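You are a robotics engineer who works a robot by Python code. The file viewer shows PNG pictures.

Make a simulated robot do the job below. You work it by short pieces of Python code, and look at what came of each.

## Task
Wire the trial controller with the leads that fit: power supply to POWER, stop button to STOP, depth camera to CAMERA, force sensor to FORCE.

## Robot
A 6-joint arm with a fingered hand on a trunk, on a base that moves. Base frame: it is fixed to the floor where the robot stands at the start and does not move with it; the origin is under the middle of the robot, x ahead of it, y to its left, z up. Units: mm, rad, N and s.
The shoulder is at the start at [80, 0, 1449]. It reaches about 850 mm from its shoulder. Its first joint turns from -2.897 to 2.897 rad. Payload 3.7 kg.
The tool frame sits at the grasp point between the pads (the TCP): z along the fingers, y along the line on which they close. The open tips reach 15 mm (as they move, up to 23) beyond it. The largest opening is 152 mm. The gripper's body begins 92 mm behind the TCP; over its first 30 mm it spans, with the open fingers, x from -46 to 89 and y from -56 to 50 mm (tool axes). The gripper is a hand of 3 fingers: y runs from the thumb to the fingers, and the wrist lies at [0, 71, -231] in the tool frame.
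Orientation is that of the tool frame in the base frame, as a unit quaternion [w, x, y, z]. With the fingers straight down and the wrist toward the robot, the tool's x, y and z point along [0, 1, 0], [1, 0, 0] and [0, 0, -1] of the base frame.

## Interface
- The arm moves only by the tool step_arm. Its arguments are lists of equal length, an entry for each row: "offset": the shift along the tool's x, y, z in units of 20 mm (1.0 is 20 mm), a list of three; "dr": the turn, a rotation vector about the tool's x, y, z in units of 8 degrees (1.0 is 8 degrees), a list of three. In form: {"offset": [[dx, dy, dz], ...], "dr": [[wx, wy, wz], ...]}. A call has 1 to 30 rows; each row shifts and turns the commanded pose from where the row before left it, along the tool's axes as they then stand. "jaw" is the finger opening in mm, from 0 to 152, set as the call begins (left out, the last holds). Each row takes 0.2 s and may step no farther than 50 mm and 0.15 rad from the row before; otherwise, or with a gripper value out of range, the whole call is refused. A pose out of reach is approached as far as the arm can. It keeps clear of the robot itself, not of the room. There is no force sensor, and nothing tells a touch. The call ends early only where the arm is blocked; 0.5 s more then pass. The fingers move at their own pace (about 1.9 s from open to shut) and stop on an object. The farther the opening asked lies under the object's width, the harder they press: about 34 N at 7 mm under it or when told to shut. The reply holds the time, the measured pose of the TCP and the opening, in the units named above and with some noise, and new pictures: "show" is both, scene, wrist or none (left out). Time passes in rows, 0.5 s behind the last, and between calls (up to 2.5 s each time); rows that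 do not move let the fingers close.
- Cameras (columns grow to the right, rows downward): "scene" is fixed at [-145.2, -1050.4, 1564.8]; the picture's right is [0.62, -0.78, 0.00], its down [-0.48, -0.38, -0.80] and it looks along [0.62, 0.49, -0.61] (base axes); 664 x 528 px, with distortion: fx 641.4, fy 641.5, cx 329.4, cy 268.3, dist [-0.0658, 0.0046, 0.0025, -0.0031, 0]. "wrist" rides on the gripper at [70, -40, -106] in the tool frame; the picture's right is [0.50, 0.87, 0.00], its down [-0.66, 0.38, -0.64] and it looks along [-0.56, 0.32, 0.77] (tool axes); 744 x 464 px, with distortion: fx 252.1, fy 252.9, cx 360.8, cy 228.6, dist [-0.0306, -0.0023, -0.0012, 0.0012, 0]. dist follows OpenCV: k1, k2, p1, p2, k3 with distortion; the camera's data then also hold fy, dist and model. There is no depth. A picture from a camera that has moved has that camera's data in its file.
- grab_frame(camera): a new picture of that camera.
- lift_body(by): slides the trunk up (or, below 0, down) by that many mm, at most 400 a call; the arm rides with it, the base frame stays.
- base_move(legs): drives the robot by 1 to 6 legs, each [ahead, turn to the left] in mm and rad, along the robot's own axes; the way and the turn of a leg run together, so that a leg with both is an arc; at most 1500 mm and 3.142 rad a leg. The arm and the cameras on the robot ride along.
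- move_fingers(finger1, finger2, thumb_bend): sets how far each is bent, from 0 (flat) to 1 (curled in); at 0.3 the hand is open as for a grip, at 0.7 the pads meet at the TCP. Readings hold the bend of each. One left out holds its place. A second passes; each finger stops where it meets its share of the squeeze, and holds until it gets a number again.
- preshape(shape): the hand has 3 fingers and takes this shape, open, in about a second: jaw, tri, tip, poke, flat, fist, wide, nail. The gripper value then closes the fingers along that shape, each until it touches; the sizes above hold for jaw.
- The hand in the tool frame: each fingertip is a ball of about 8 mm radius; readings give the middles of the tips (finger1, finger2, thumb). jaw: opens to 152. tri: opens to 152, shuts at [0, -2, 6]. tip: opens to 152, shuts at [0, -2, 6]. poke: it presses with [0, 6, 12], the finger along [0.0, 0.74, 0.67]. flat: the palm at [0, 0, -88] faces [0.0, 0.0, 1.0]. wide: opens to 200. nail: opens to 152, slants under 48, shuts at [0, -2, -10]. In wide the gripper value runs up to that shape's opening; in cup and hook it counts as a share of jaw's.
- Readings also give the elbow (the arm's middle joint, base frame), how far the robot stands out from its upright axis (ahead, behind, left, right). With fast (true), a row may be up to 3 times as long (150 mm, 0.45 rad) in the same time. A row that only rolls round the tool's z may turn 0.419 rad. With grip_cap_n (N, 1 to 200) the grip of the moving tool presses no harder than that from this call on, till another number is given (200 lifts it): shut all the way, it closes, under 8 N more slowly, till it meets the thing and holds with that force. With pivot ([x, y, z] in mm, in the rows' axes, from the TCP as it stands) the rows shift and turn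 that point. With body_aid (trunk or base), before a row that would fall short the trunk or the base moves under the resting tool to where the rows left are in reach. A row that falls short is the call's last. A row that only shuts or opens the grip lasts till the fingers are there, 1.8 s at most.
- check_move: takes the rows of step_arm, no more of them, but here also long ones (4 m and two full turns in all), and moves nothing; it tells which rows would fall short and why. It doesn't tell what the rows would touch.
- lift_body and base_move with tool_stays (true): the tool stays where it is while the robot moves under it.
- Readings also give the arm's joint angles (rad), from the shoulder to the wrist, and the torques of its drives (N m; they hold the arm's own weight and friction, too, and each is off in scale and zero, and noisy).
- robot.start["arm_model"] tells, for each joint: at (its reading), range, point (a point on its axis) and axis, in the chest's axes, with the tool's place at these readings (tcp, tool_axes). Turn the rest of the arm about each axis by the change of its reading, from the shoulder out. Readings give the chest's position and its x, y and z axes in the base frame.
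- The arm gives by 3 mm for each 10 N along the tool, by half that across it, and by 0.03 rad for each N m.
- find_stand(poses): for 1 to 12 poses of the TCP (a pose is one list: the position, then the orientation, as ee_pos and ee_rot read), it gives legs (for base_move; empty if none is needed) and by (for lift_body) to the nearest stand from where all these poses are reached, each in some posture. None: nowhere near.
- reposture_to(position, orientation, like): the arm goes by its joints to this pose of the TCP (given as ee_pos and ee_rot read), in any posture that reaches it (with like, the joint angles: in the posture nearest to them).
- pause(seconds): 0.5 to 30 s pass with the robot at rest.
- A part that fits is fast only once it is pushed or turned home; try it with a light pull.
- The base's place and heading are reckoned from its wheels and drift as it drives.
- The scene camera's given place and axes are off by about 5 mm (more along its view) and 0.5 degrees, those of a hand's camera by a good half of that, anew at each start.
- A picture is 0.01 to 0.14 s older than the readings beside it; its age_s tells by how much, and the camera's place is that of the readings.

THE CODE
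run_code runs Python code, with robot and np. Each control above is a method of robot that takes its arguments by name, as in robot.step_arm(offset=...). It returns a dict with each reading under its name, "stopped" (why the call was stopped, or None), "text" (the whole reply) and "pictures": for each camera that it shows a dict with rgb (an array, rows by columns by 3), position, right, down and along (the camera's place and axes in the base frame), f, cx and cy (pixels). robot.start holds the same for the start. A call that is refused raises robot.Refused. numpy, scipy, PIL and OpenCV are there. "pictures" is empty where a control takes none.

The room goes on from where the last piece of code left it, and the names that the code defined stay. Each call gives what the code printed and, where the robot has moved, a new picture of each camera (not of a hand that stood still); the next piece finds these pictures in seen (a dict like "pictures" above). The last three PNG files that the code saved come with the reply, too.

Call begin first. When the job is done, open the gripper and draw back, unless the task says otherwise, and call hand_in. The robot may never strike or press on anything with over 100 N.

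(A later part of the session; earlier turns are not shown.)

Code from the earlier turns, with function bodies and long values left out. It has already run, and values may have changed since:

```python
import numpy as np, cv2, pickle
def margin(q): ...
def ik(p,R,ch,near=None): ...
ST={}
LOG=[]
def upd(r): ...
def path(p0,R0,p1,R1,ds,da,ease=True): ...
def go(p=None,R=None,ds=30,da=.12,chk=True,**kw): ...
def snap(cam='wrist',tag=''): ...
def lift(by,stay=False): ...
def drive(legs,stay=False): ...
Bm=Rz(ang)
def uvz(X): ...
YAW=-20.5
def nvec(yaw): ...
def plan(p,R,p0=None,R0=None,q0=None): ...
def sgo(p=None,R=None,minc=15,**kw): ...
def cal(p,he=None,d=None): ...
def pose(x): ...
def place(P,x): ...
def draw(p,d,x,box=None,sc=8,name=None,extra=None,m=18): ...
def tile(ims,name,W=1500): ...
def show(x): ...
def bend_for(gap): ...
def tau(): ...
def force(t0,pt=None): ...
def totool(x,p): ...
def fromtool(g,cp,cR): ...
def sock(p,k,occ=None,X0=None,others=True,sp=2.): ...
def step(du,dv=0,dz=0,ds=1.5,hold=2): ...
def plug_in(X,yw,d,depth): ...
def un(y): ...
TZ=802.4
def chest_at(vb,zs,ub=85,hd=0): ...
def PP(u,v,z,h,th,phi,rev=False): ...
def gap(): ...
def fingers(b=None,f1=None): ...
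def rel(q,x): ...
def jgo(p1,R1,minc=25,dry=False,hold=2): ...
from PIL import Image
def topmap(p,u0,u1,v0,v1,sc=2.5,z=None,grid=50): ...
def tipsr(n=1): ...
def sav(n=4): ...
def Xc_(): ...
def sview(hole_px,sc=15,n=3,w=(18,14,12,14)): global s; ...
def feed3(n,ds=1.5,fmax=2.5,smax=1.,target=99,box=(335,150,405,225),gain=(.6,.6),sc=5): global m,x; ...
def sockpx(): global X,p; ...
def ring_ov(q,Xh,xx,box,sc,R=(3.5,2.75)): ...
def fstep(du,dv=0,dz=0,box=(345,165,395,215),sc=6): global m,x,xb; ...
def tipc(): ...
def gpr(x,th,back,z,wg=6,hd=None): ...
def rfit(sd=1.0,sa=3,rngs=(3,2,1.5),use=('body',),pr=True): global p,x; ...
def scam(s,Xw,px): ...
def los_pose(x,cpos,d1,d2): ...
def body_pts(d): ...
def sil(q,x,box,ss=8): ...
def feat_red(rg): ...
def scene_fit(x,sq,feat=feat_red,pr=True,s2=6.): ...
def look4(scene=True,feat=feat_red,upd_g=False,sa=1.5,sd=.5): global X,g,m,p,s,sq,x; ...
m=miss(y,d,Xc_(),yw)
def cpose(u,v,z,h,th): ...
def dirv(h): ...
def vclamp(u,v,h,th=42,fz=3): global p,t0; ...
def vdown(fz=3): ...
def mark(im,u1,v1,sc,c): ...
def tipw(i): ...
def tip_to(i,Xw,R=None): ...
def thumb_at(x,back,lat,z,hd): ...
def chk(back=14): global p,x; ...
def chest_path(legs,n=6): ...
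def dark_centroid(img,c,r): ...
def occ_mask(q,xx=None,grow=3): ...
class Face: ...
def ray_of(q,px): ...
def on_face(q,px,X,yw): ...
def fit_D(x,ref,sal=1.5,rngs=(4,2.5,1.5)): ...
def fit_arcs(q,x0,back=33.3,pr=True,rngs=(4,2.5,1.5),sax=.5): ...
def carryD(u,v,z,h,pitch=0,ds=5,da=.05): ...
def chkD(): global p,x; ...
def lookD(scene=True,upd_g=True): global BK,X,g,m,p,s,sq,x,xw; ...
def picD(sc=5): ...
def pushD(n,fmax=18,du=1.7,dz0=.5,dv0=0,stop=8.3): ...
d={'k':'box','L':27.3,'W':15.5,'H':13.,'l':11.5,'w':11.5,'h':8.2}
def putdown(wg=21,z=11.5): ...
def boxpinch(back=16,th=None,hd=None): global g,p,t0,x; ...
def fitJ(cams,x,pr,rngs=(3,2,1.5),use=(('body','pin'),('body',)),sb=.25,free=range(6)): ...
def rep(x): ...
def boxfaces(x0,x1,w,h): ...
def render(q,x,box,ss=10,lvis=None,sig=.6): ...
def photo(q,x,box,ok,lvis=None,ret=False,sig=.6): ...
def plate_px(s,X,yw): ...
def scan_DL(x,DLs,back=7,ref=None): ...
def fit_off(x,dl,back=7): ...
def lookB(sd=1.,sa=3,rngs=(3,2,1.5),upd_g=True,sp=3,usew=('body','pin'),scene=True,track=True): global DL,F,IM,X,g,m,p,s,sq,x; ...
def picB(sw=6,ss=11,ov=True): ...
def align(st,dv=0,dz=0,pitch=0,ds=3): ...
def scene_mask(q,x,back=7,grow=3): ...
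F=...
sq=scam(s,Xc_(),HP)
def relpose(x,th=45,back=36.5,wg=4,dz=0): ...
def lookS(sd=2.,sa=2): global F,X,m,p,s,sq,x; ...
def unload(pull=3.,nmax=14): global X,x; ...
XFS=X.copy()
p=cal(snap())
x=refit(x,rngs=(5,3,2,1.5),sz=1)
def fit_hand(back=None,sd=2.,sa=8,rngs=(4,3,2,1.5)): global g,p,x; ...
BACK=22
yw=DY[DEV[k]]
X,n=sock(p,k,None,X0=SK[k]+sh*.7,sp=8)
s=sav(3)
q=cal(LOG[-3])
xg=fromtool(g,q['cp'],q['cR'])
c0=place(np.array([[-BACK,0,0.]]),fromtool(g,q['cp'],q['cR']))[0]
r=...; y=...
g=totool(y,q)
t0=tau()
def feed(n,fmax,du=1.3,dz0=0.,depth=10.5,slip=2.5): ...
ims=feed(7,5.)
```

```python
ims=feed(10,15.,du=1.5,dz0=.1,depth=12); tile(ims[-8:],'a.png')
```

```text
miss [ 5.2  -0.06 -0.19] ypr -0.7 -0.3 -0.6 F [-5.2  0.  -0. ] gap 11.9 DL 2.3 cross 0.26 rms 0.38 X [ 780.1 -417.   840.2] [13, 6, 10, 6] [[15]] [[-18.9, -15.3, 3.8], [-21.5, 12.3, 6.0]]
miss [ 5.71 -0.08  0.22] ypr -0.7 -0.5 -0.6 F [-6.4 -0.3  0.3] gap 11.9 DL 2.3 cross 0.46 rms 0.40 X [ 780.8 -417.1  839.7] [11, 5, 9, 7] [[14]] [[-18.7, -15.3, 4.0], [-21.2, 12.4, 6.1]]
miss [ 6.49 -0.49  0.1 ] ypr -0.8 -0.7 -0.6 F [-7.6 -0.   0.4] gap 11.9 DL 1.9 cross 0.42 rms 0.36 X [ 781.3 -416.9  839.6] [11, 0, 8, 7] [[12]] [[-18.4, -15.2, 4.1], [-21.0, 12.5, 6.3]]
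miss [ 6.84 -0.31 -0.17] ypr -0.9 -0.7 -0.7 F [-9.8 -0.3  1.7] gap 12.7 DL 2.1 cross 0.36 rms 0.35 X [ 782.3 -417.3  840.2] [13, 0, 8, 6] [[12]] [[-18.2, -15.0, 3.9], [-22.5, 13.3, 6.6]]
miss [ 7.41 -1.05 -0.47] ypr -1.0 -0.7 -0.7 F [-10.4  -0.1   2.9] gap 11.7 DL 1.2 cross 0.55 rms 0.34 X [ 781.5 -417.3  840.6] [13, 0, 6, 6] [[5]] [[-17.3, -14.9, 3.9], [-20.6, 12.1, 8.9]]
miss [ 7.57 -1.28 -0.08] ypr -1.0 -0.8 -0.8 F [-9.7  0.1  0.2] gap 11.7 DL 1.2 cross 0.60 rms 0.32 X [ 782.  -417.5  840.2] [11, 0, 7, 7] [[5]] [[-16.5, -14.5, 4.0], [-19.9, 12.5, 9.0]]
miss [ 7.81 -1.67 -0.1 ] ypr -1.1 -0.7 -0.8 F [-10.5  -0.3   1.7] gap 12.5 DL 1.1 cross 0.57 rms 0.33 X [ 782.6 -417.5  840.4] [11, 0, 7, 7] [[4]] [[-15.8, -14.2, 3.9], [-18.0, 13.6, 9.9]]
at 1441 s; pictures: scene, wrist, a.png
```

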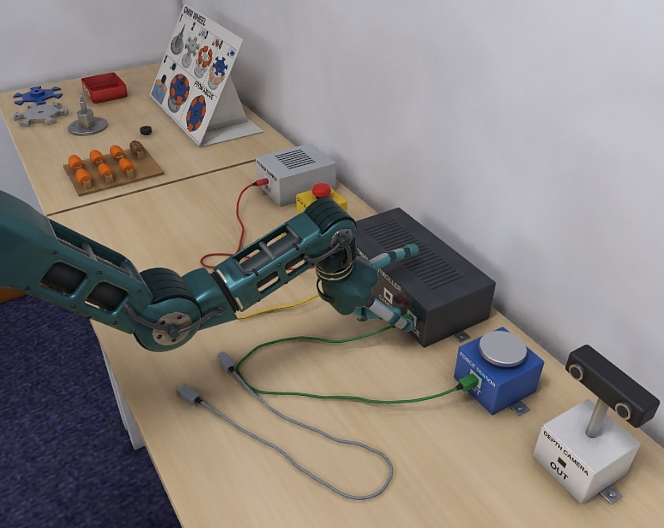

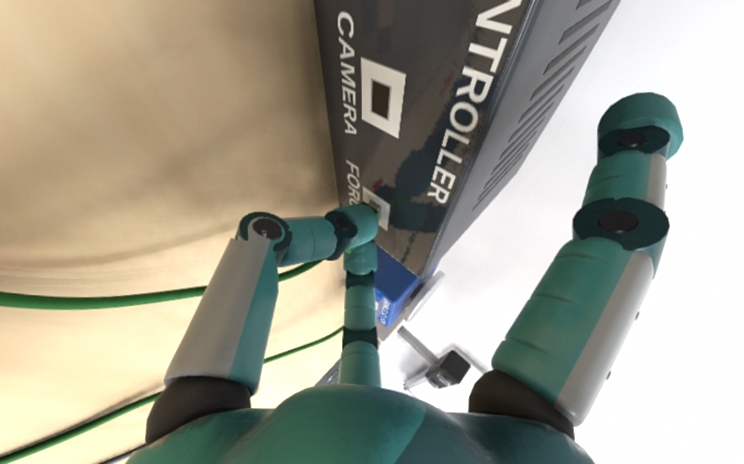

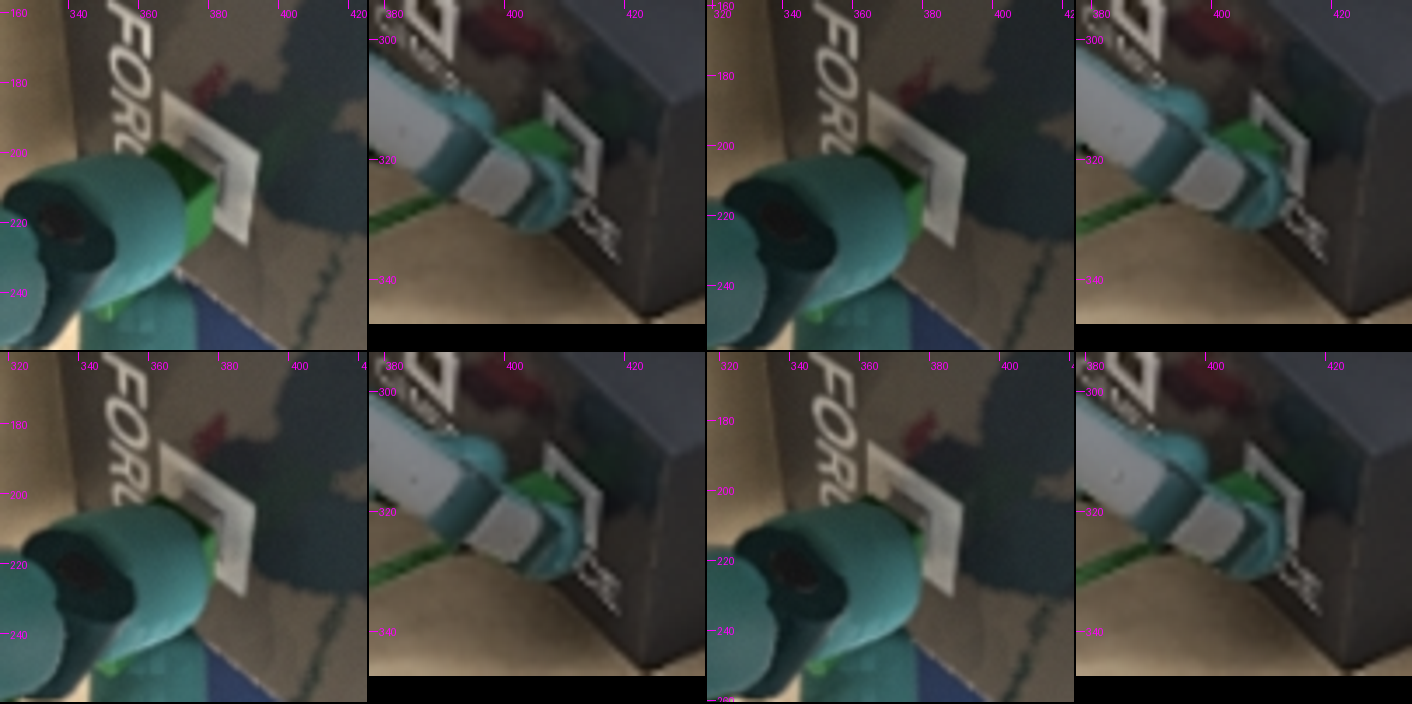

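```python
def release_in():
    global X,x,p,s,sq
    for i in range(7):
        step(-1.6,0,-.1,ds=1); F_=force(t0); print(F_,end=' ')
        if F_[0]>-1.8: break
    X=X-nvec(yw)*1.6*(i+1)*.85
    fingers(bend_for(26)); go(hold=1,grip_cap_n=200); fingers(bend_for(38)); print(gap(),force(t0))
    x=plug_in(Xc_(),yw,d,7.); lookS(sd=2.5)
release_in(); tile(picB(),'a.png')
pt,Rt=relpose(x); T=np.array(ST['r']['fingertips'])[[1,2]]
for a,b in path(ST['cp'],ST['cR'],pt,Rt,6,.12,ease=False): print((((a+T@b.T)-x[:3])@pose(x)[1]).round(0).tolist())
print(plan(pt,Rt))
```

```text
[-9.1  0.1  0.7] [-5.6  0.2 -0.9] [-4.3 -0.2 -0.7] [-0.1 -0.3  1. ] 36.7 [ 1.8 -0.3 -1.9]
depth 7.5 resid [-0.1  0.1] dl 1.1 ypr -2.5 0.5 -1.4 F [ 1.8 -0.3 -1.9] gap 36.7 [13, 5, 7, 7] [[60]] [[-18.6, -20.3, 7.2], [-30.5, 24.3, -18.2]]
[[-23.0, -22.0, 4.0], [-34.0, 25.0, -16.0]]
[[-28.0, -24.0, 1.0], [-36.0, 26.0, -14.0]]
[[-33.0, -25.0, -2.0], [-39.0, 26.0, -12.0]]
[[-38.0, -26.0, -5.0], [-42.0, 26.0, -9.0]]
[[-42.0, -27.0, -7.0], [-45.0, 26.0, -7.0]]
(np.float64(0.32629851815314503), np.float64(13.374657410250848), array([ 0.195,  0.498,  0.   ,  1.389,  0.658, -1.629,  0.721]))
at 1449 s; pictures: scene, wrist, a.png
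```

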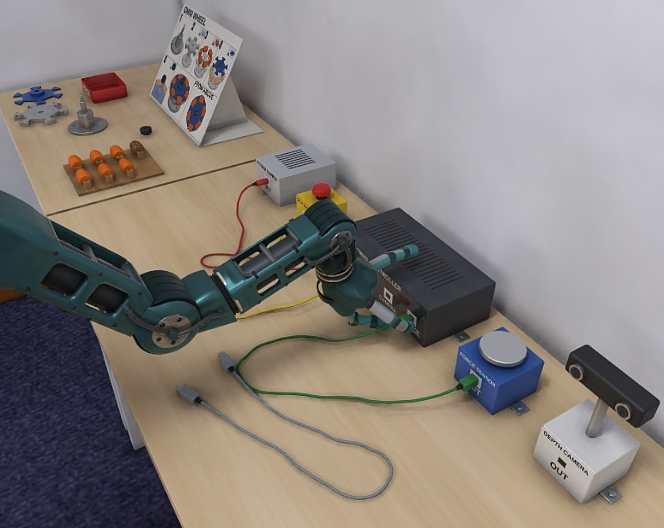

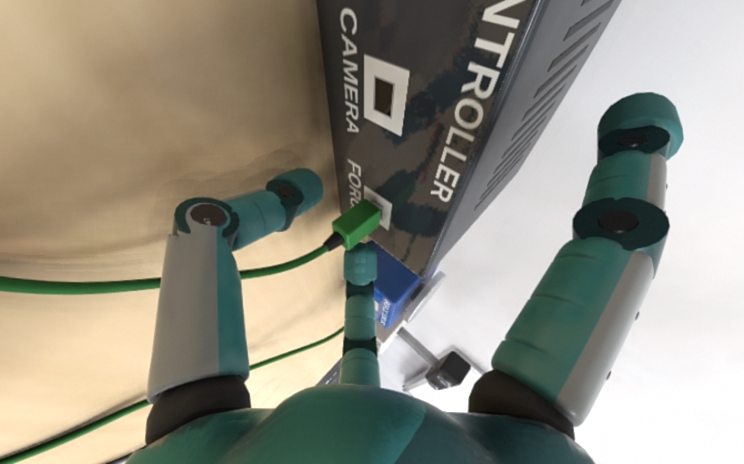

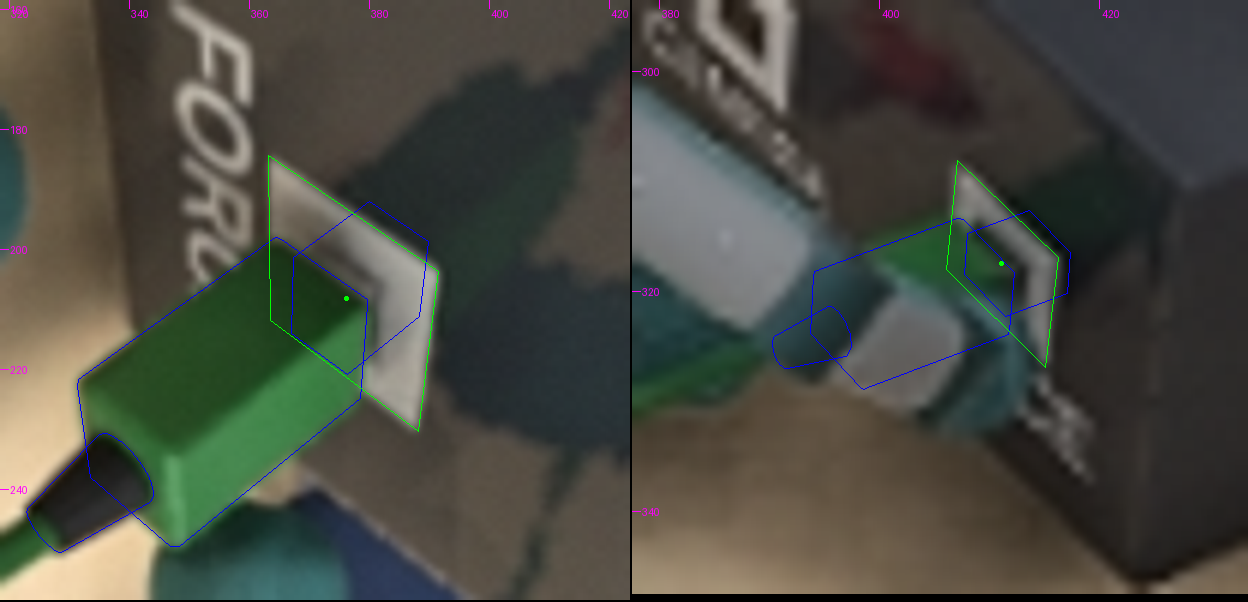

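```python
sgo(pt,Rt,ds=4,da=.05,minc=3,hold=2); fingers(bend_for(15)); t0=tau(); lookS(); tile(picB()+picB(ov=False),'a.png')
```

```text
depth 7.3 resid [-0.2  0.1] dl 1.2 ypr -3.3 -0.2 0.1 F [0. 0. 0.] gap 15.1 [8, 7, 5, 12] [[70]] [[-37.8, -15.3, -2.1], [-39.5, 15.7, -3.0]]
at 1454 s; pictures: scene, wrist, a.png
```

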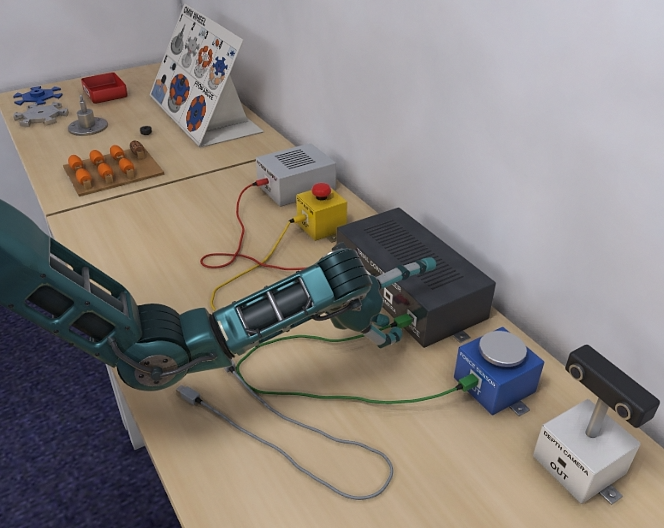

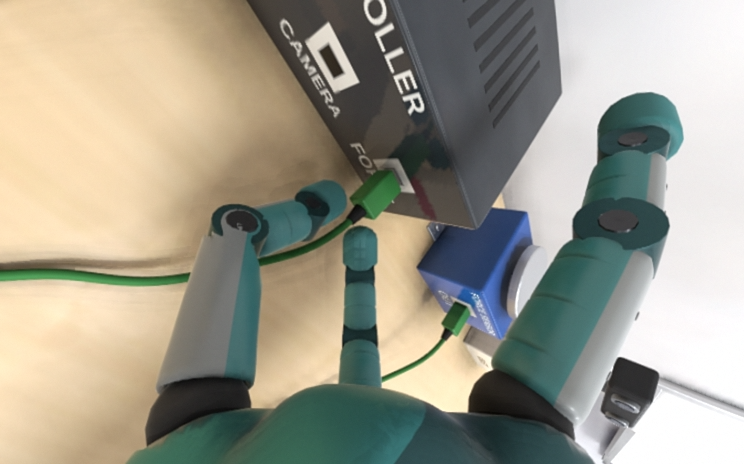

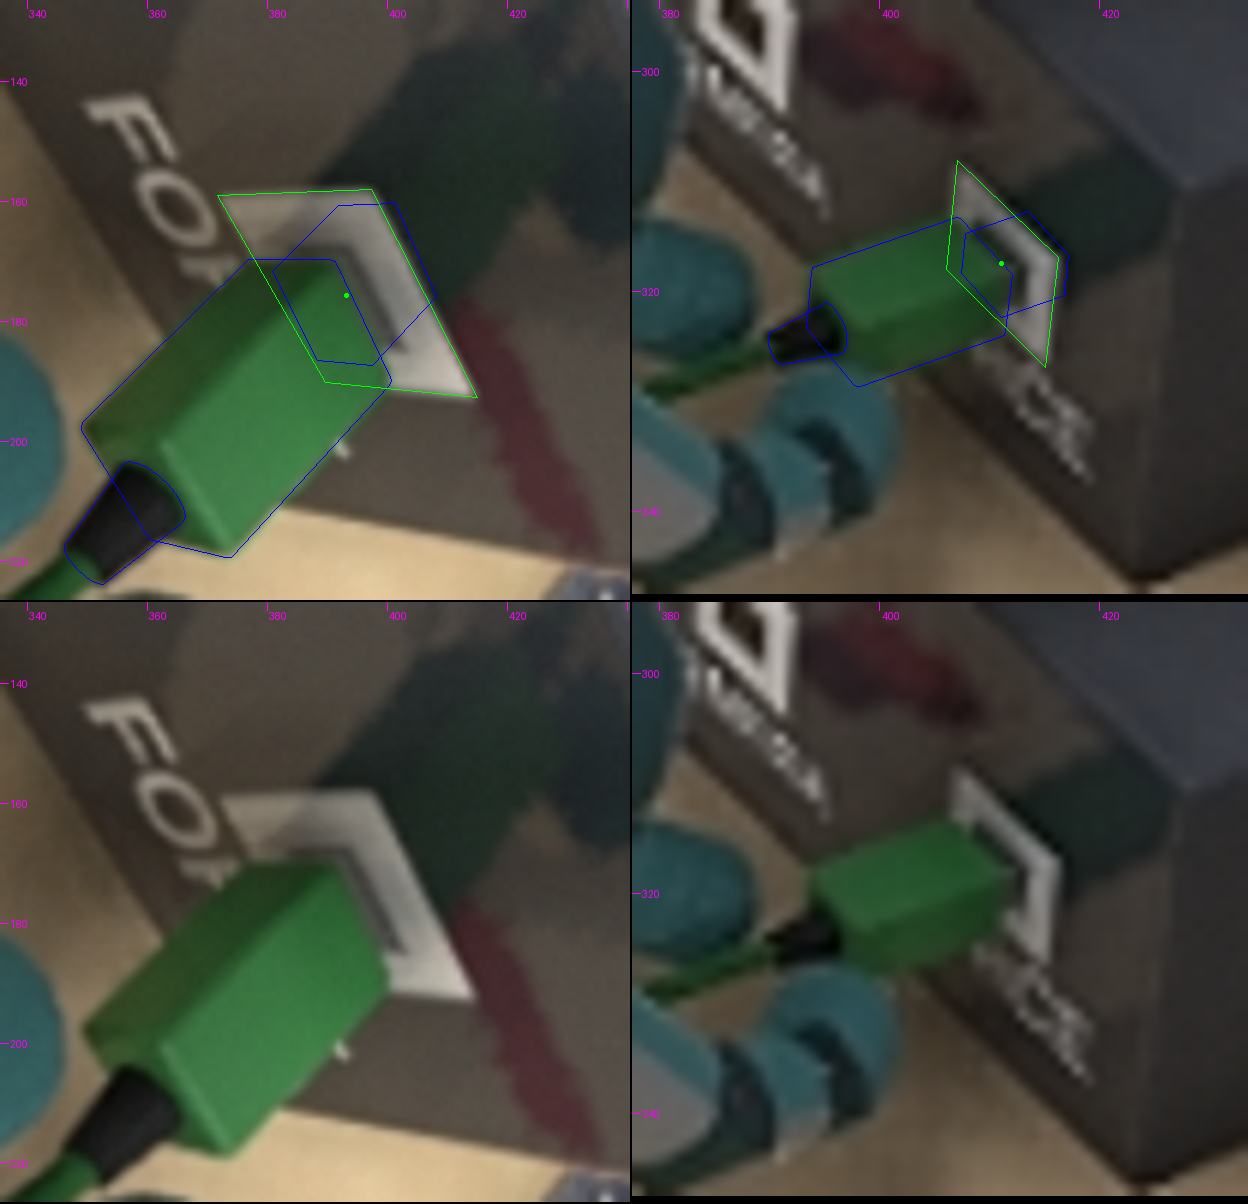

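```python
def home(n=12,fmax=19.5,dv=0.):
    global x
    ims=[]
    for i in range(n):
        step(1.7,np.clip(F[1]*.15+np.degrees(x[3]-yw)*.1,-.4,.4),.33,ds=1); x[:3]+=nvec(yw)*(1.2 if F[0]<-2 else .4); lookS(); ims+=picB(3.5,6,False)
        if F[0]<-fmax or gap()>7 or gap()<.3: break
    return ims
step(1.,-.3,-.8,ds=1); go(hold=1,grip_cap_n=12); fingers(.73); upd(robot.pause(seconds=1)); print(tipsr()); lookS(); ims=picB(3.5,6,False)
if 1<gap()<6: ims+=home()
tile(ims[-12:],'a.png')
```

```text
([(114.2, 0.0, -12.4), (14.7, -0.6, 6.4), (7.0, -0.2, 5.8)], [0.02, 0.67, 0.71])
depth 7.6 resid [-0.4  0.2] dl 1.4 ypr -0.7 -0.2 0.2 F [-1.5  1.3 -1.3] gap 3.3 [7, 6, 6, 13] [[59]] [[-36.4, -10.6, -3.0], [-34.8, 8.4, -0.4]]
depth 7.6 resid [-0.4  0.2] dl 1.5 ypr -0.9 -0.4 0.1 F [-2.2  2.1 -2.3] gap 3.3 [7, 6, 6, 13] [[57]] [[-35.9, -10.5, -3.2], [-34.5, 8.5, -0.6]]
depth 7.8 resid [-0.4  0.2] dl 1.8 ypr -0.6 -1.1 -0.1 F [-4.8  1.2 -1.7] gap 3.0 [7, 6, 6, 13] [[55]] [[-35.6, -10.1, -2.8], [-34.1, 8.4, 1.4]]
depth 7.7 resid [-0.4  0.3] dl 1.7 ypr -0.3 -0.6 -0.1 F [-7.4  1.5 -1.5] gap 2.8 [7, 6, 6, 13] [[52]] [[-36.3, -9.1, -2.8], [-33.4, 8.9, 1.9]]
depth 7.8 resid [-0.3  0.2] dl 1.8 ypr -0.1 0.0 0.1 F [-9.2  1.5 -1.1] gap 3.7 [7, 6, 6, 13] [[49]] [[-34.6, -9.6, -3.3], [-32.6, 9.3, 2.1]]
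depth 8.5 resid [-0.3  0.2] dl 1.6 ypr -0.4 -0.1 0.0 F [-11.3   1.3  -0.7] gap 3.0 [7, 5, 5, 13] [[49]] [[-34.4, -9.6, -3.5], [-33.2, 8.3, 2.5]]
depth 10.7 resid [-0.2  0.2] dl 1.9 ypr -0.0 -0.4 0.0 F [-10.1   1.3  -1. ] gap 3.0 [7, 5, 0, 13] [[49]] [[-34.3, -9.6, -3.5], [-33.1, 8.4, 2.4]]
depth 11.3 resid [-0.2  0.2] dl 1.8 ypr -0.3 -0.4 0.1 F [-11.7   1.6  -1.8] gap 3.0 [7, 5, 0, 12] [[49]] [[-34.2, -9.5, -3.4], [-33.1, 8.5, 2.6]]
depth 11.2 resid [-0.3  0.2] dl 1.8 ypr -0.4 0.2 0.2 F [-13.5   1.1  -0.5] gap 3.3 [7, 5, 0, 13] [[47]] [[-33.5, -10.2, -2.8], [-32.1, 8.3, 2.4]]
depth 11.2 resid [-0.3  0.2] dl 1.9 ypr -0.7 0.3 0.1 F [-16.7   0.1  -1.7] gap 3.3 [8, 5, 0, 12] [[47]] [[-33.0, -10.3, -2.8], [-31.6, 8.2, 2.4]]
depth 11.2 resid [-0.3  0.2] dl 2.1 ypr -0.8 0.3 0.1 F [-18.1   0.9  -2.8] gap 3.3 [8, 5, 0, 12] [[47]] [[-32.7, -10.5, -3.0], [-31.3, 8.0, 2.2]]
depth 11.2 resid [-0.2  0.2] dl 2.3 ypr -0.8 0.4 -0.0 F [-19.7   0.9  -3.5] gap 3.3 [8, 5, 0, 12] [[48]] [[-32.4, -10.5, -3.1], [-31.1, 8.0, 2.2]]
at 1468 s; pictures: scene, wrist, a.png
```

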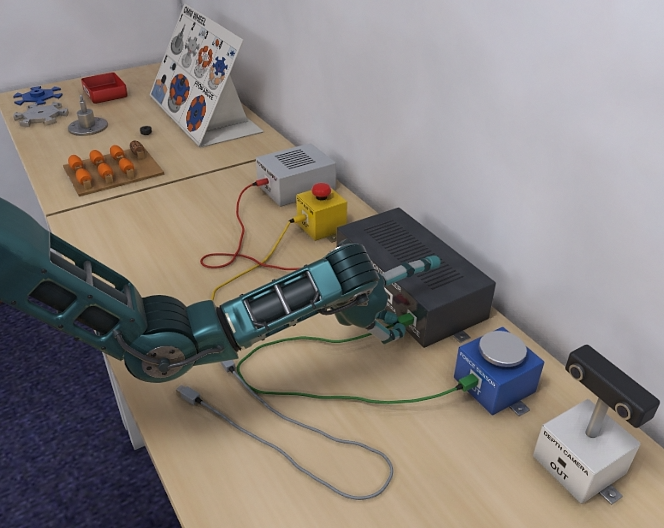

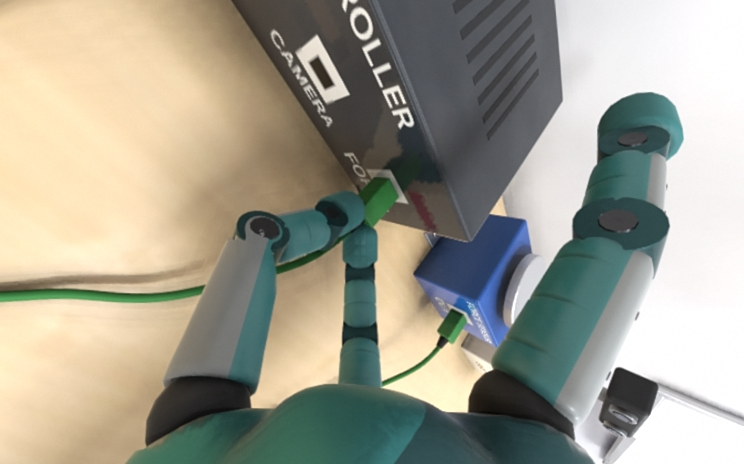

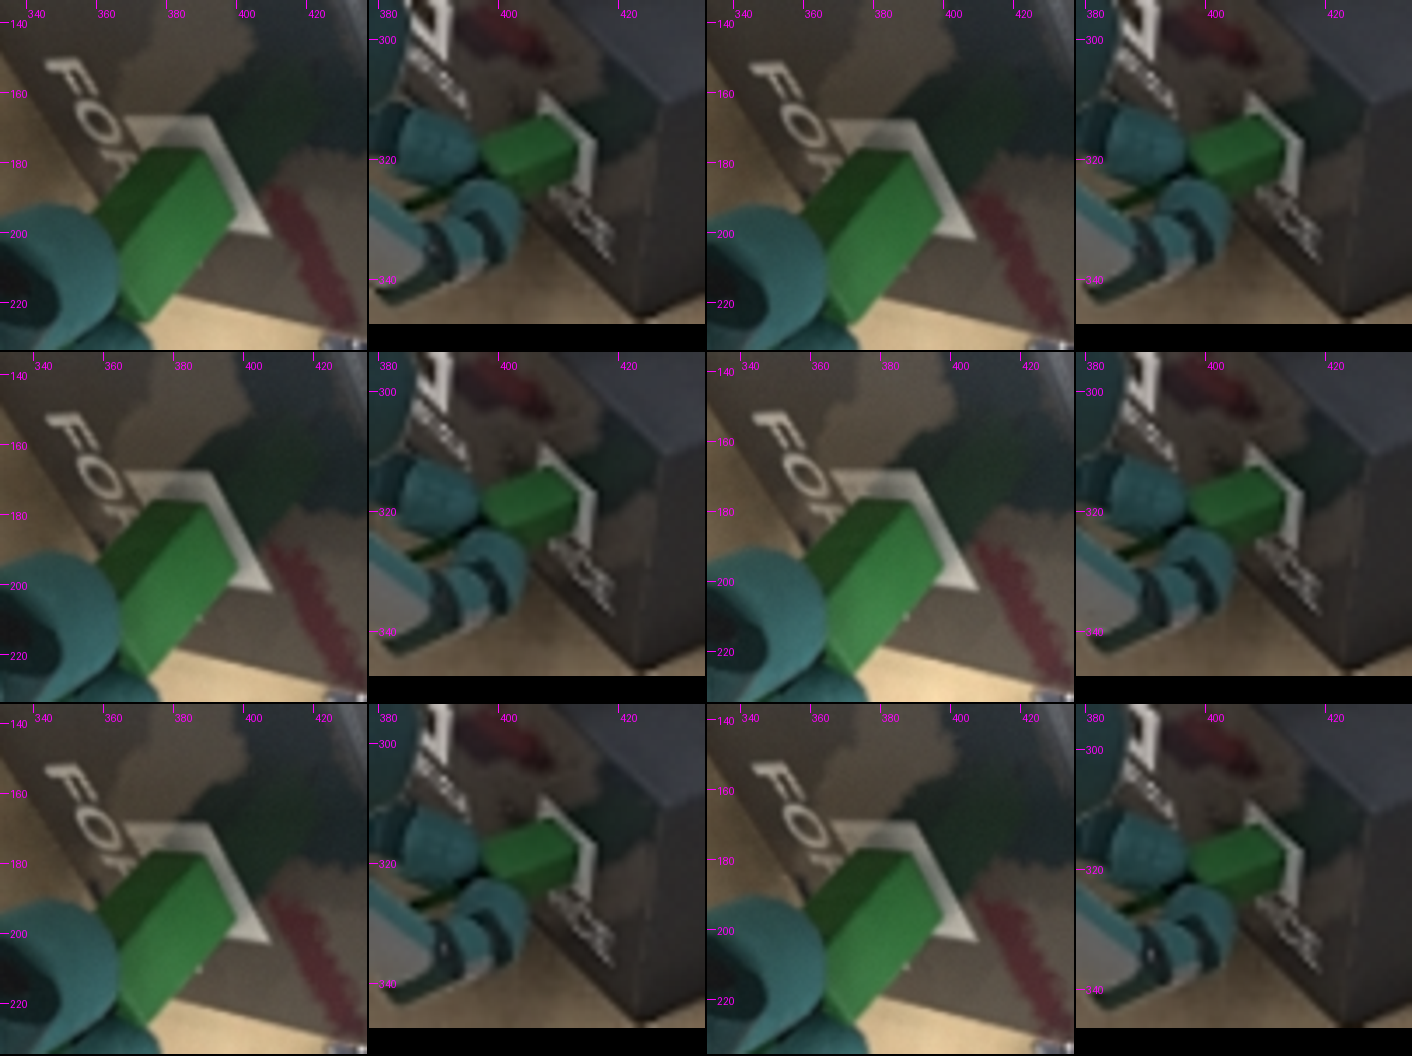

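```python
unload(); ims=picB(4,7,False)
step(2.2,0,0,ds=1); go(hold=1,grip_cap_n=200); fingers(bend_for(26)); x[:3]+=nvec(yw)*1.5; lookS(); ims+=picB(4,7,False); XFO=X.copy()
sgo(ST['cp']+[0,0,22]-nvec(yw)*8,ds=5,minc=5); sgo(ST['cp']+[0,0,25]-nvec(yw)*50,ds=12,minc=5)
sgo(*PP(600,-400,TZ+110,-30,40,30),ds=20,minc=10,hold=2)
s=sav(2); p=cal(snap()); tile(ims+[topmap(s,300,850,-800,-100,sc=1.8)],'a.png',W=1700)
```

```text
depth 11.5 resid [-0.2  0.1] dl 3.0 ypr -0.5 0.3 -0.1 F [-13.5   0.   -2.2] gap 4.0 [8, 5, 0, 12] [[49]] [[-32.5, -10.9, -3.3], [-31.7, 8.4, 1.6]]
depth 11.3 resid [-0.2  0.1] dl 3.3 ypr -0.3 0.2 -0.1 F [-4.6 -1.  -1.6] gap 2.9 [7, 5, 0, 12] [[48]] [[-33.4, -10.0, -3.6], [-32.3, 8.0, 2.0]]
depth 11.1 resid [-0.1  0.1] dl 3.3 ypr -0.4 0.2 -0.1 F [-0.9 -0.6 -0.2] gap 2.1 [8, 6, 0, 12] [[48]] [[-33.0, -9.7, -2.6], [-32.6, 7.8, 1.8]]
depth 11.2 resid [-0.1  0.1] dl 3.4 ypr -0.5 0.2 -0.1 F [ 0.8 -0.9 -0.5] gap 2.1 [8, 6, 0, 12] [[49]] [[-33.4, -9.8, -2.6], [-32.9, 7.7, 1.8]]
depth 11.0 resid [-0.1  0.1] dl 2.9 ypr -0.9 0.4 -0.1 F [ 3.8  0.4 -0.3] gap 2.1 [8, 6, 0, 12] [[50]] [[-33.7, -10.0, -2.6], [-33.4, 7.5, 1.8]]
depth 11.2 resid [-0.1  0.1] dl 1.9 ypr -1.0 -0.2 0.1 F [ 1.1  0.3 -0.9] gap 28.7 [8, 6, 0, 12] [[72]] [[-37.7, -21.0, -5.5], [-38.8, 23.7, -5.8]]
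at 1485 s; pictures: scene, wrist, a.png
```

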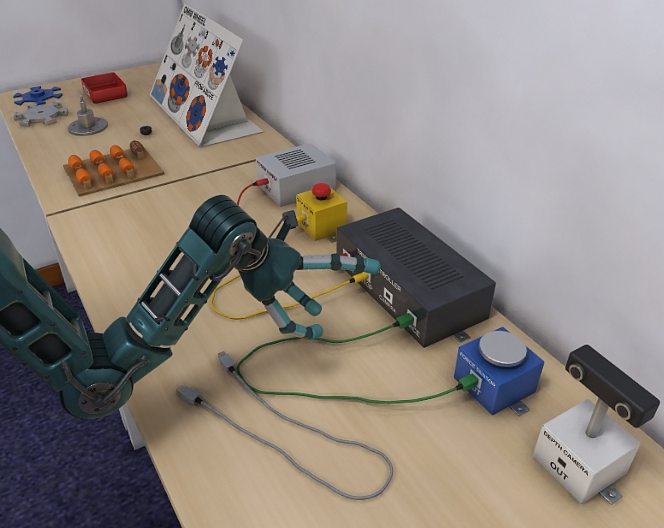

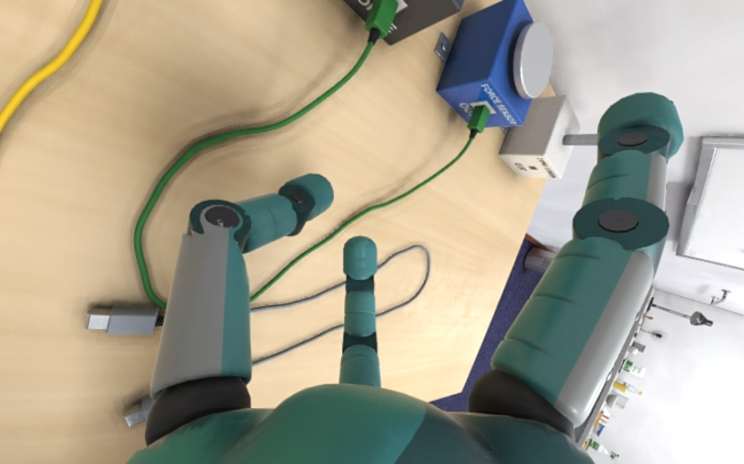

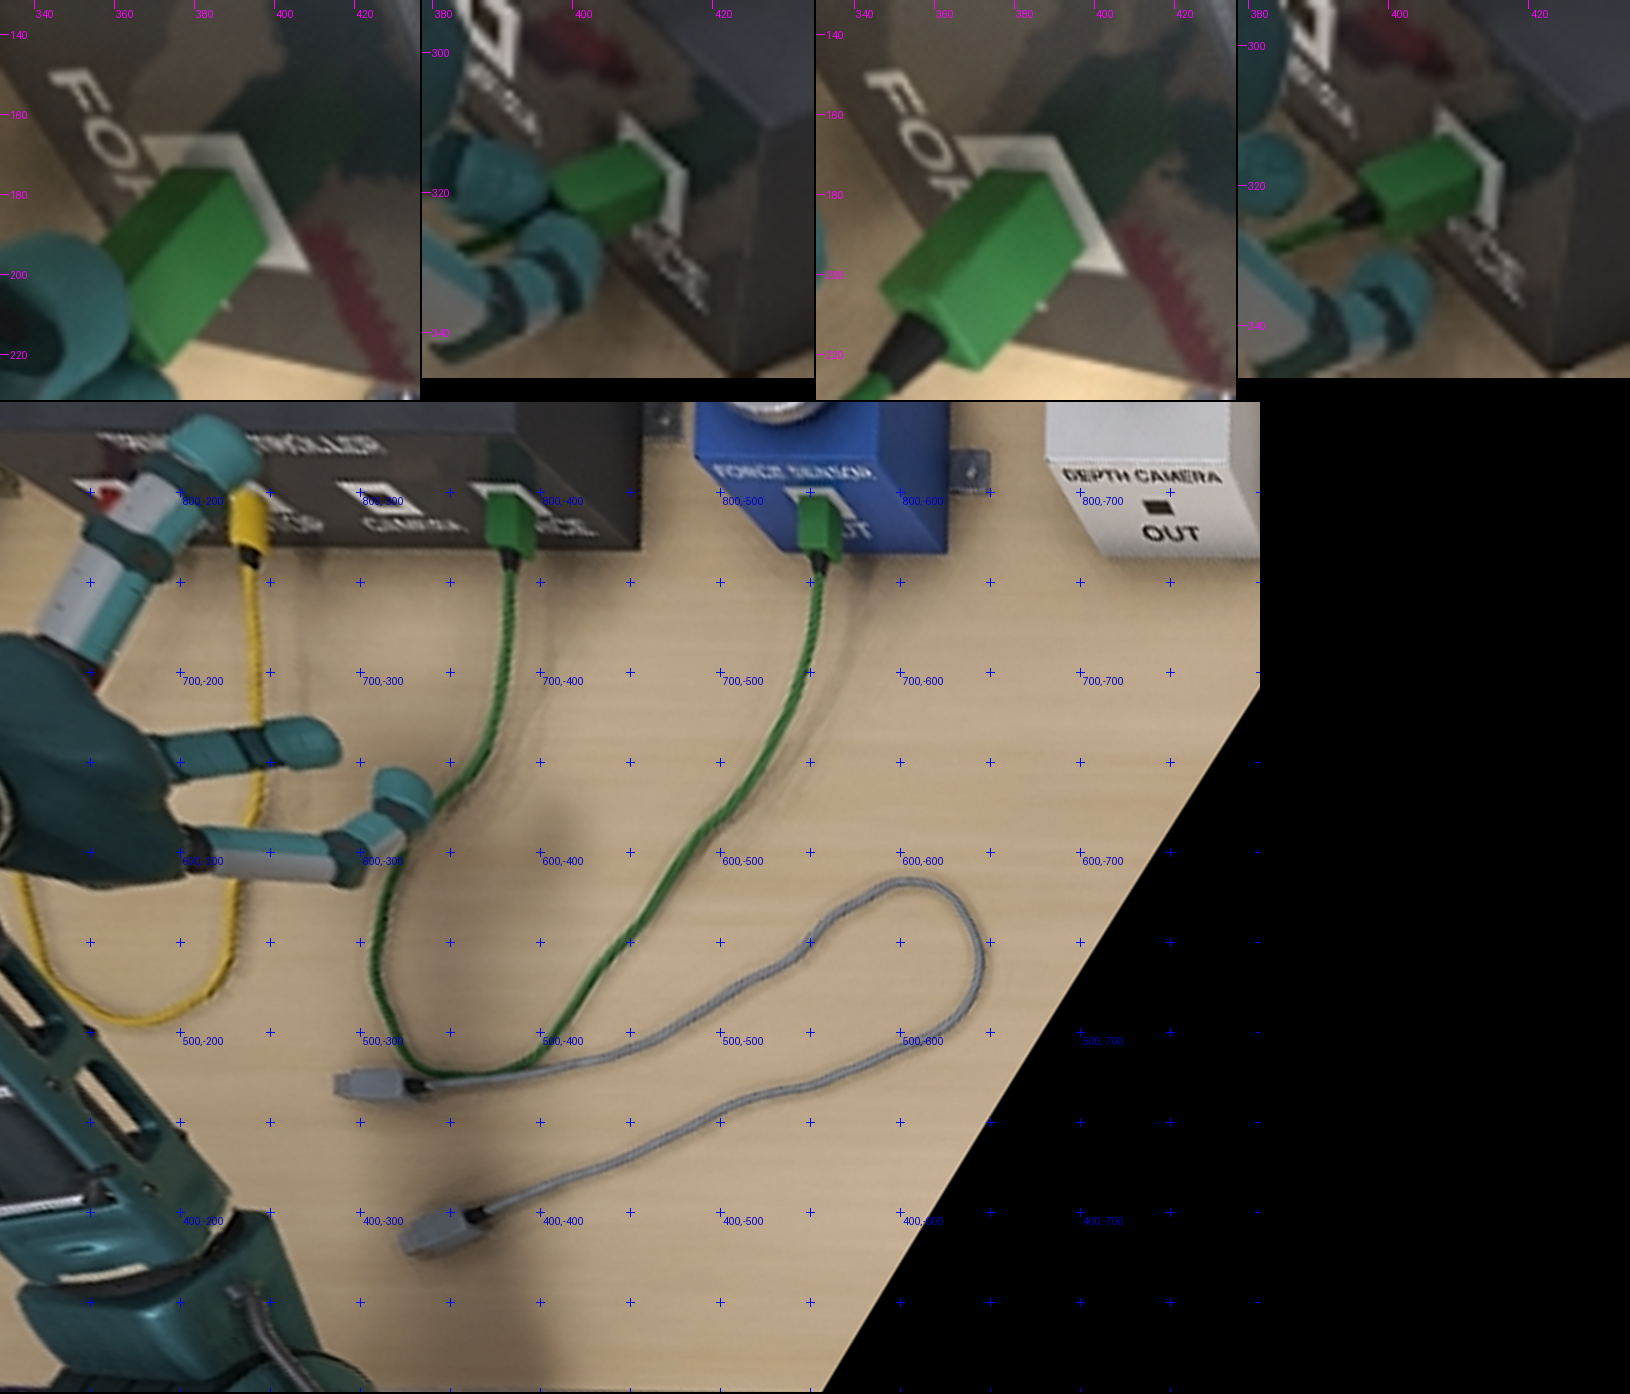

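```python
print(ST['r']['text'][-700:])
def mgs(u,v,z,h,th,phi,ch):
    L=[q for q in ik(*PP(u,v,z,h,th,phi),ch) if q[5]<0]; return float(round(max([margin(q) for q in L]),2)) if L else None
for vb in (-520,-580,-640):
  for zs_ in (1150,1230,1300):
    ch=chest_at(vb,zs_,78,-2)
    print(vb,zs_,'y1',[mgs(472,-318,810,90,th,150,ch) for th in (25,32,38)],'y2',[mgs(397,-350,810,108,th,150,ch) for th in (25,32,38)],'DC',[mgs(748,-760,841,-1,th,30,ch) for th in (45,52)],'CAM',[mgs(758,-346,841,-1,th,30,ch) for th in (42,50)],'G60',[mgs(472,-318,810,h,42,30,ch) for h in (60,70,80)])
```

```text
clock: 1485.1
ee_pos: [429.7, -584.2, 922.5]
ee_rot: [0.222, 0.924, -0.17, 0.262]
finger_gap: 115.3
shape: fingers
bend: [0.02, 0.61, 0.61]
fingertips: [[98.9, 57.1, -12.4], [-22.0, 13.0, 5.7], [0.0, -25.9, 5.6]]
joint angles: [0.052, 0.23, 0.0, 2.185, 0.433, -1.861, 1.513]
joint torques: [-0.3, 8.43, 1.03, 5.57, 0.06, 0.7, -0.03]
elbow: [123.0, -447.5, 946.5]
joints allow a turn about the tool's z of: [1.396, -0.175]
trunk travel left (down, up): [-633.0, 207.0]
robot x, y, heading: [-50.7, -362.1, -0.395]
stands out: [611.0, 268.0, 304.0, 304.0]
chest position: [-51.1, -362.6, 1273.1]
chest axes: [[0.9225, -0.3859, -0.0001], [0.3859, 0.9225, 0.0001], [0.0, -0.0001, 1.0]]
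-520 1150 y1 [None, 0.0, 0.08] y2 [None, None, None] DC [0.09, 0.15] CAM [0.31, 0.41] G60 [None, None, None]
-520 1230 y1 [0.25, 0.34, 0.35] y2 [0.15, 0.17, 0.2] DC [0.27, 0.33] CAM [0.52, 0.63] G60 [None, None, None]
-520 1300 y1 [0.52, 0.54, 0.55] y2 [0.35, 0.37, 0.41] DC [0.52, 0.54] CAM [0.73, 0.85] G60 [None, None, None]
-580 1150 y1 [None, 0.03, 0.11] y2 [None, None, 0.03] DC [0.07, 0.14] CAM [0.4, 0.49] G60 [None, None, None]
-580 1230 y1 [0.25, 0.34, 0.42] y2 [0.25, 0.25, 0.26] DC [0.24, 0.32] CAM [0.61, 0.72] G60 [None, None, None]
-580 1300 y1 [0.5, 0.6, 0.63] y2 [0.44, 0.44, 0.46] DC [0.44, 0.5] CAM [0.84, 0.95] G60 [0.07, None, None]
-640 1150 y1 [0.01, 0.08, 0.15] y2 [None, 0.01, 0.08] DC [0.07, 0.16] CAM [0.52, 0.6] G60 [None, None, None]
-640 1230 y1 [0.26, 0.35, 0.44] y2 [0.26, 0.34, 0.36] DC [0.25, 0.34] CAM [0.74, 0.83] G60 [None, None, None]
-640 1300 y1 [0.49, 0.59, 0.69] y2 [0.52, 0.55, 0.56] DC [0.44, 0.52] CAM [0.72, 0.86] G60 [0.18, 0.07, None]
at 1485 s; pictures: none, as the robot has not moved
```

```python
legs=[[-60,0],[0,-np.pi/2+.035],[185,0],[0,np.pi/2-.01],[58,0]]
q=ST['q']; out=[]
for ch in chest_path(legs,5):
    L=ik(ST['cp'],ST['cR'],ch,q)
    if not L: out.append(None); continue
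    out.append((float(round(margin(L[0]),2)),float(round(np.abs(L[0]-q).max(),2)))); q=L[0]
print(out,uvz(ch[0]))
assert all(o and o[0]>.03 and o[1]<.5 for o in out)
c0=ST['cp'].copy(); r=drive(legs,stay=True)
print(uvz(ST['ch'][0]), np.degrees(np.arctan2(ST['ch'][1][1,0],ST['ch'][1][0,0]))-YAW, (ST['cp']-c0)@Bm)
```

```text
[(0.16, 0.05), (0.18, 0.05), (0.2, 0.05), (0.21, 0.05), (0.23, 0.05), (0.26, 0.37), (0.29, 0.36), (0.34, 0.35), (0.39, 0.33), (0.44, 0.31), (0.47, 0.08), (0.51, 0.08), (0.55, 0.07), (0.6, 0.08), (0.65, 0.1), (0.58, 0.3), (0.52, 0.31), (0.46, 0.33), (0.42, 0.35), (0.38, 0.36), (0.36, 0.05), (0.35, 0.05), (0.33, 0.04), (0.31, 0.04), (0.3, 0.04)] [  72.4 -541.6 1273.1]
[  75.3 -545.5 1272.8] -1.8823164928082967 [3.985 0.604 0.098]
at 1517 s; pictures: scene, wrist
```

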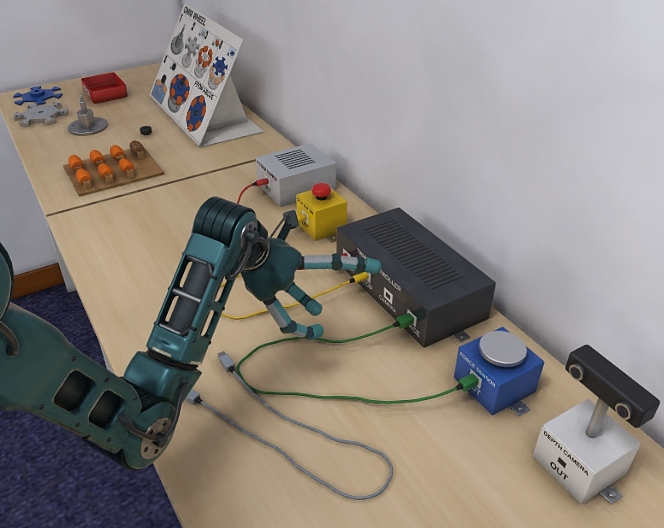

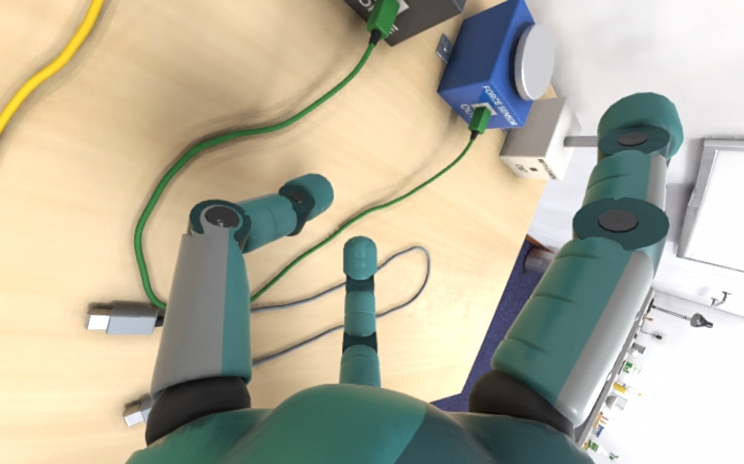

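```python
p=cal(snap())
for kk in ('FORCE','FS'):
    X_,n=sock(p,kk,None,X0={'FORCE':XFO,'FS':XFS}[kk],sp=6); print(kk,uvz(X_),n)
sgo(*PP(560,-400,TZ+150,-20,35,30),ds=20,minc=20)
upd(robot.move_fingers(finger1=.3,finger2=.3,thumb_bend=.3))
pt,Rt=PP(470,-340,TZ+120,85,32,150); jgo(pt,Rt,dry=True)
```

```text
FORCE [ 776.  -416.   840.7] []
FS [ 772.7 -581.1  840.7] [[10, 5, 10, 9]]
Traceback (most recent call last):
  File "code276", line 4, in <module>
    sgo(*PP(560,-400,TZ+150,-20,35,30),ds=20,minc=20)
    ~~~^^^^^^^^^^^^^^^^^^^^^^^^^^^^^^^^^^^^^^^^^^^^^^
RuntimeError: unsafe None
at 1517 s; pictures: none, as the robot has not moved
```

```python
lift(40)
upd(robot.move_fingers(finger1=.3,finger2=.3,thumb_bend=.3))
for z in (90,110):
    pt,Rt=PP(470,-340,TZ+z,85,32,150)
    try: jgo(pt,Rt,dry=True); print(z,[round(margin(q),2) for q in ik(pt,Rt,ST['ch'])])
    except AssertionError as e: print(z,e)
```

```text
jgo [-0.5   0.33  0.    2.03  0.1  -1.71  1.87] [-0.51  0.06  0.    2.21 -0.19 -1.69 -1.96] up 0 clear 63
90 [np.float64(0.32)]
jgo [-0.5   0.33  0.    2.03  0.1  -1.71  1.87] [-0.51  0.1   0.    2.26 -0.19 -1.77 -1.97] up 0 clear 83
110 [np.float64(0.24)]
at 1519 s; pictures: scene, wrist
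```

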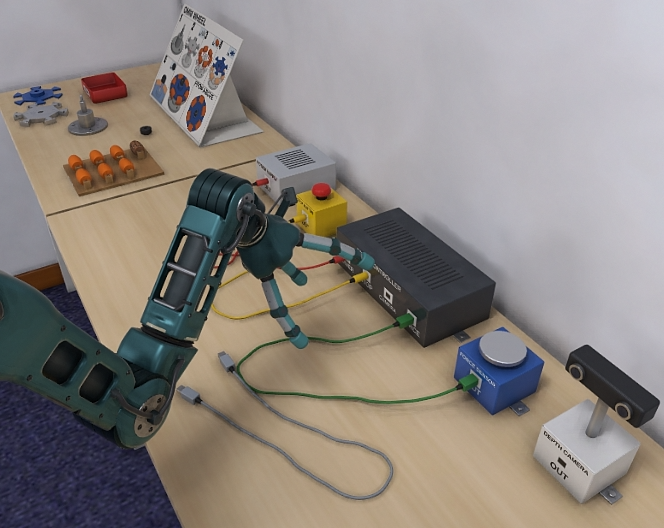

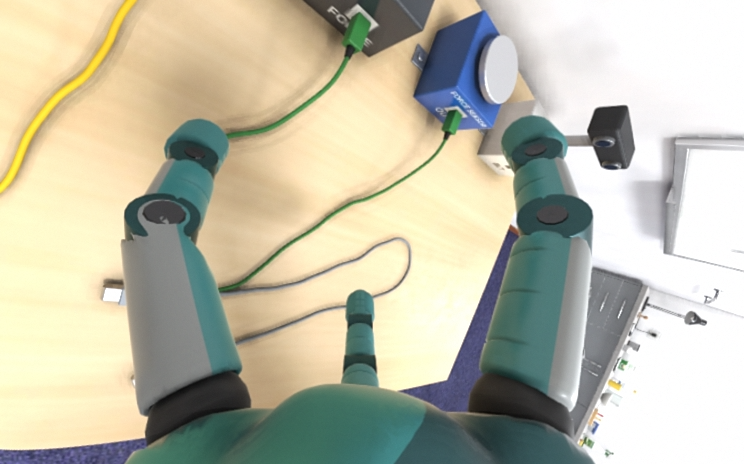

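```python
jgo(pt,Rt); PHI=150; fingers(.3,0)
sgo(*PP(465,-325,TZ+65,88,32,150),ds=10,minc=10,hold=2)
p=cal(snap()); Image.fromarray(p['rgb']).resize((1488,928),Image.BICUBIC).save('w.png')
```

```text
jgo [-0.5   0.33  0.    2.03  0.1  -1.71  1.87] [-0.51  0.1   0.    2.26 -0.19 -1.77 -1.97] up 0 clear 83
at 1536 s; pictures: scene, wrist, w.png
```

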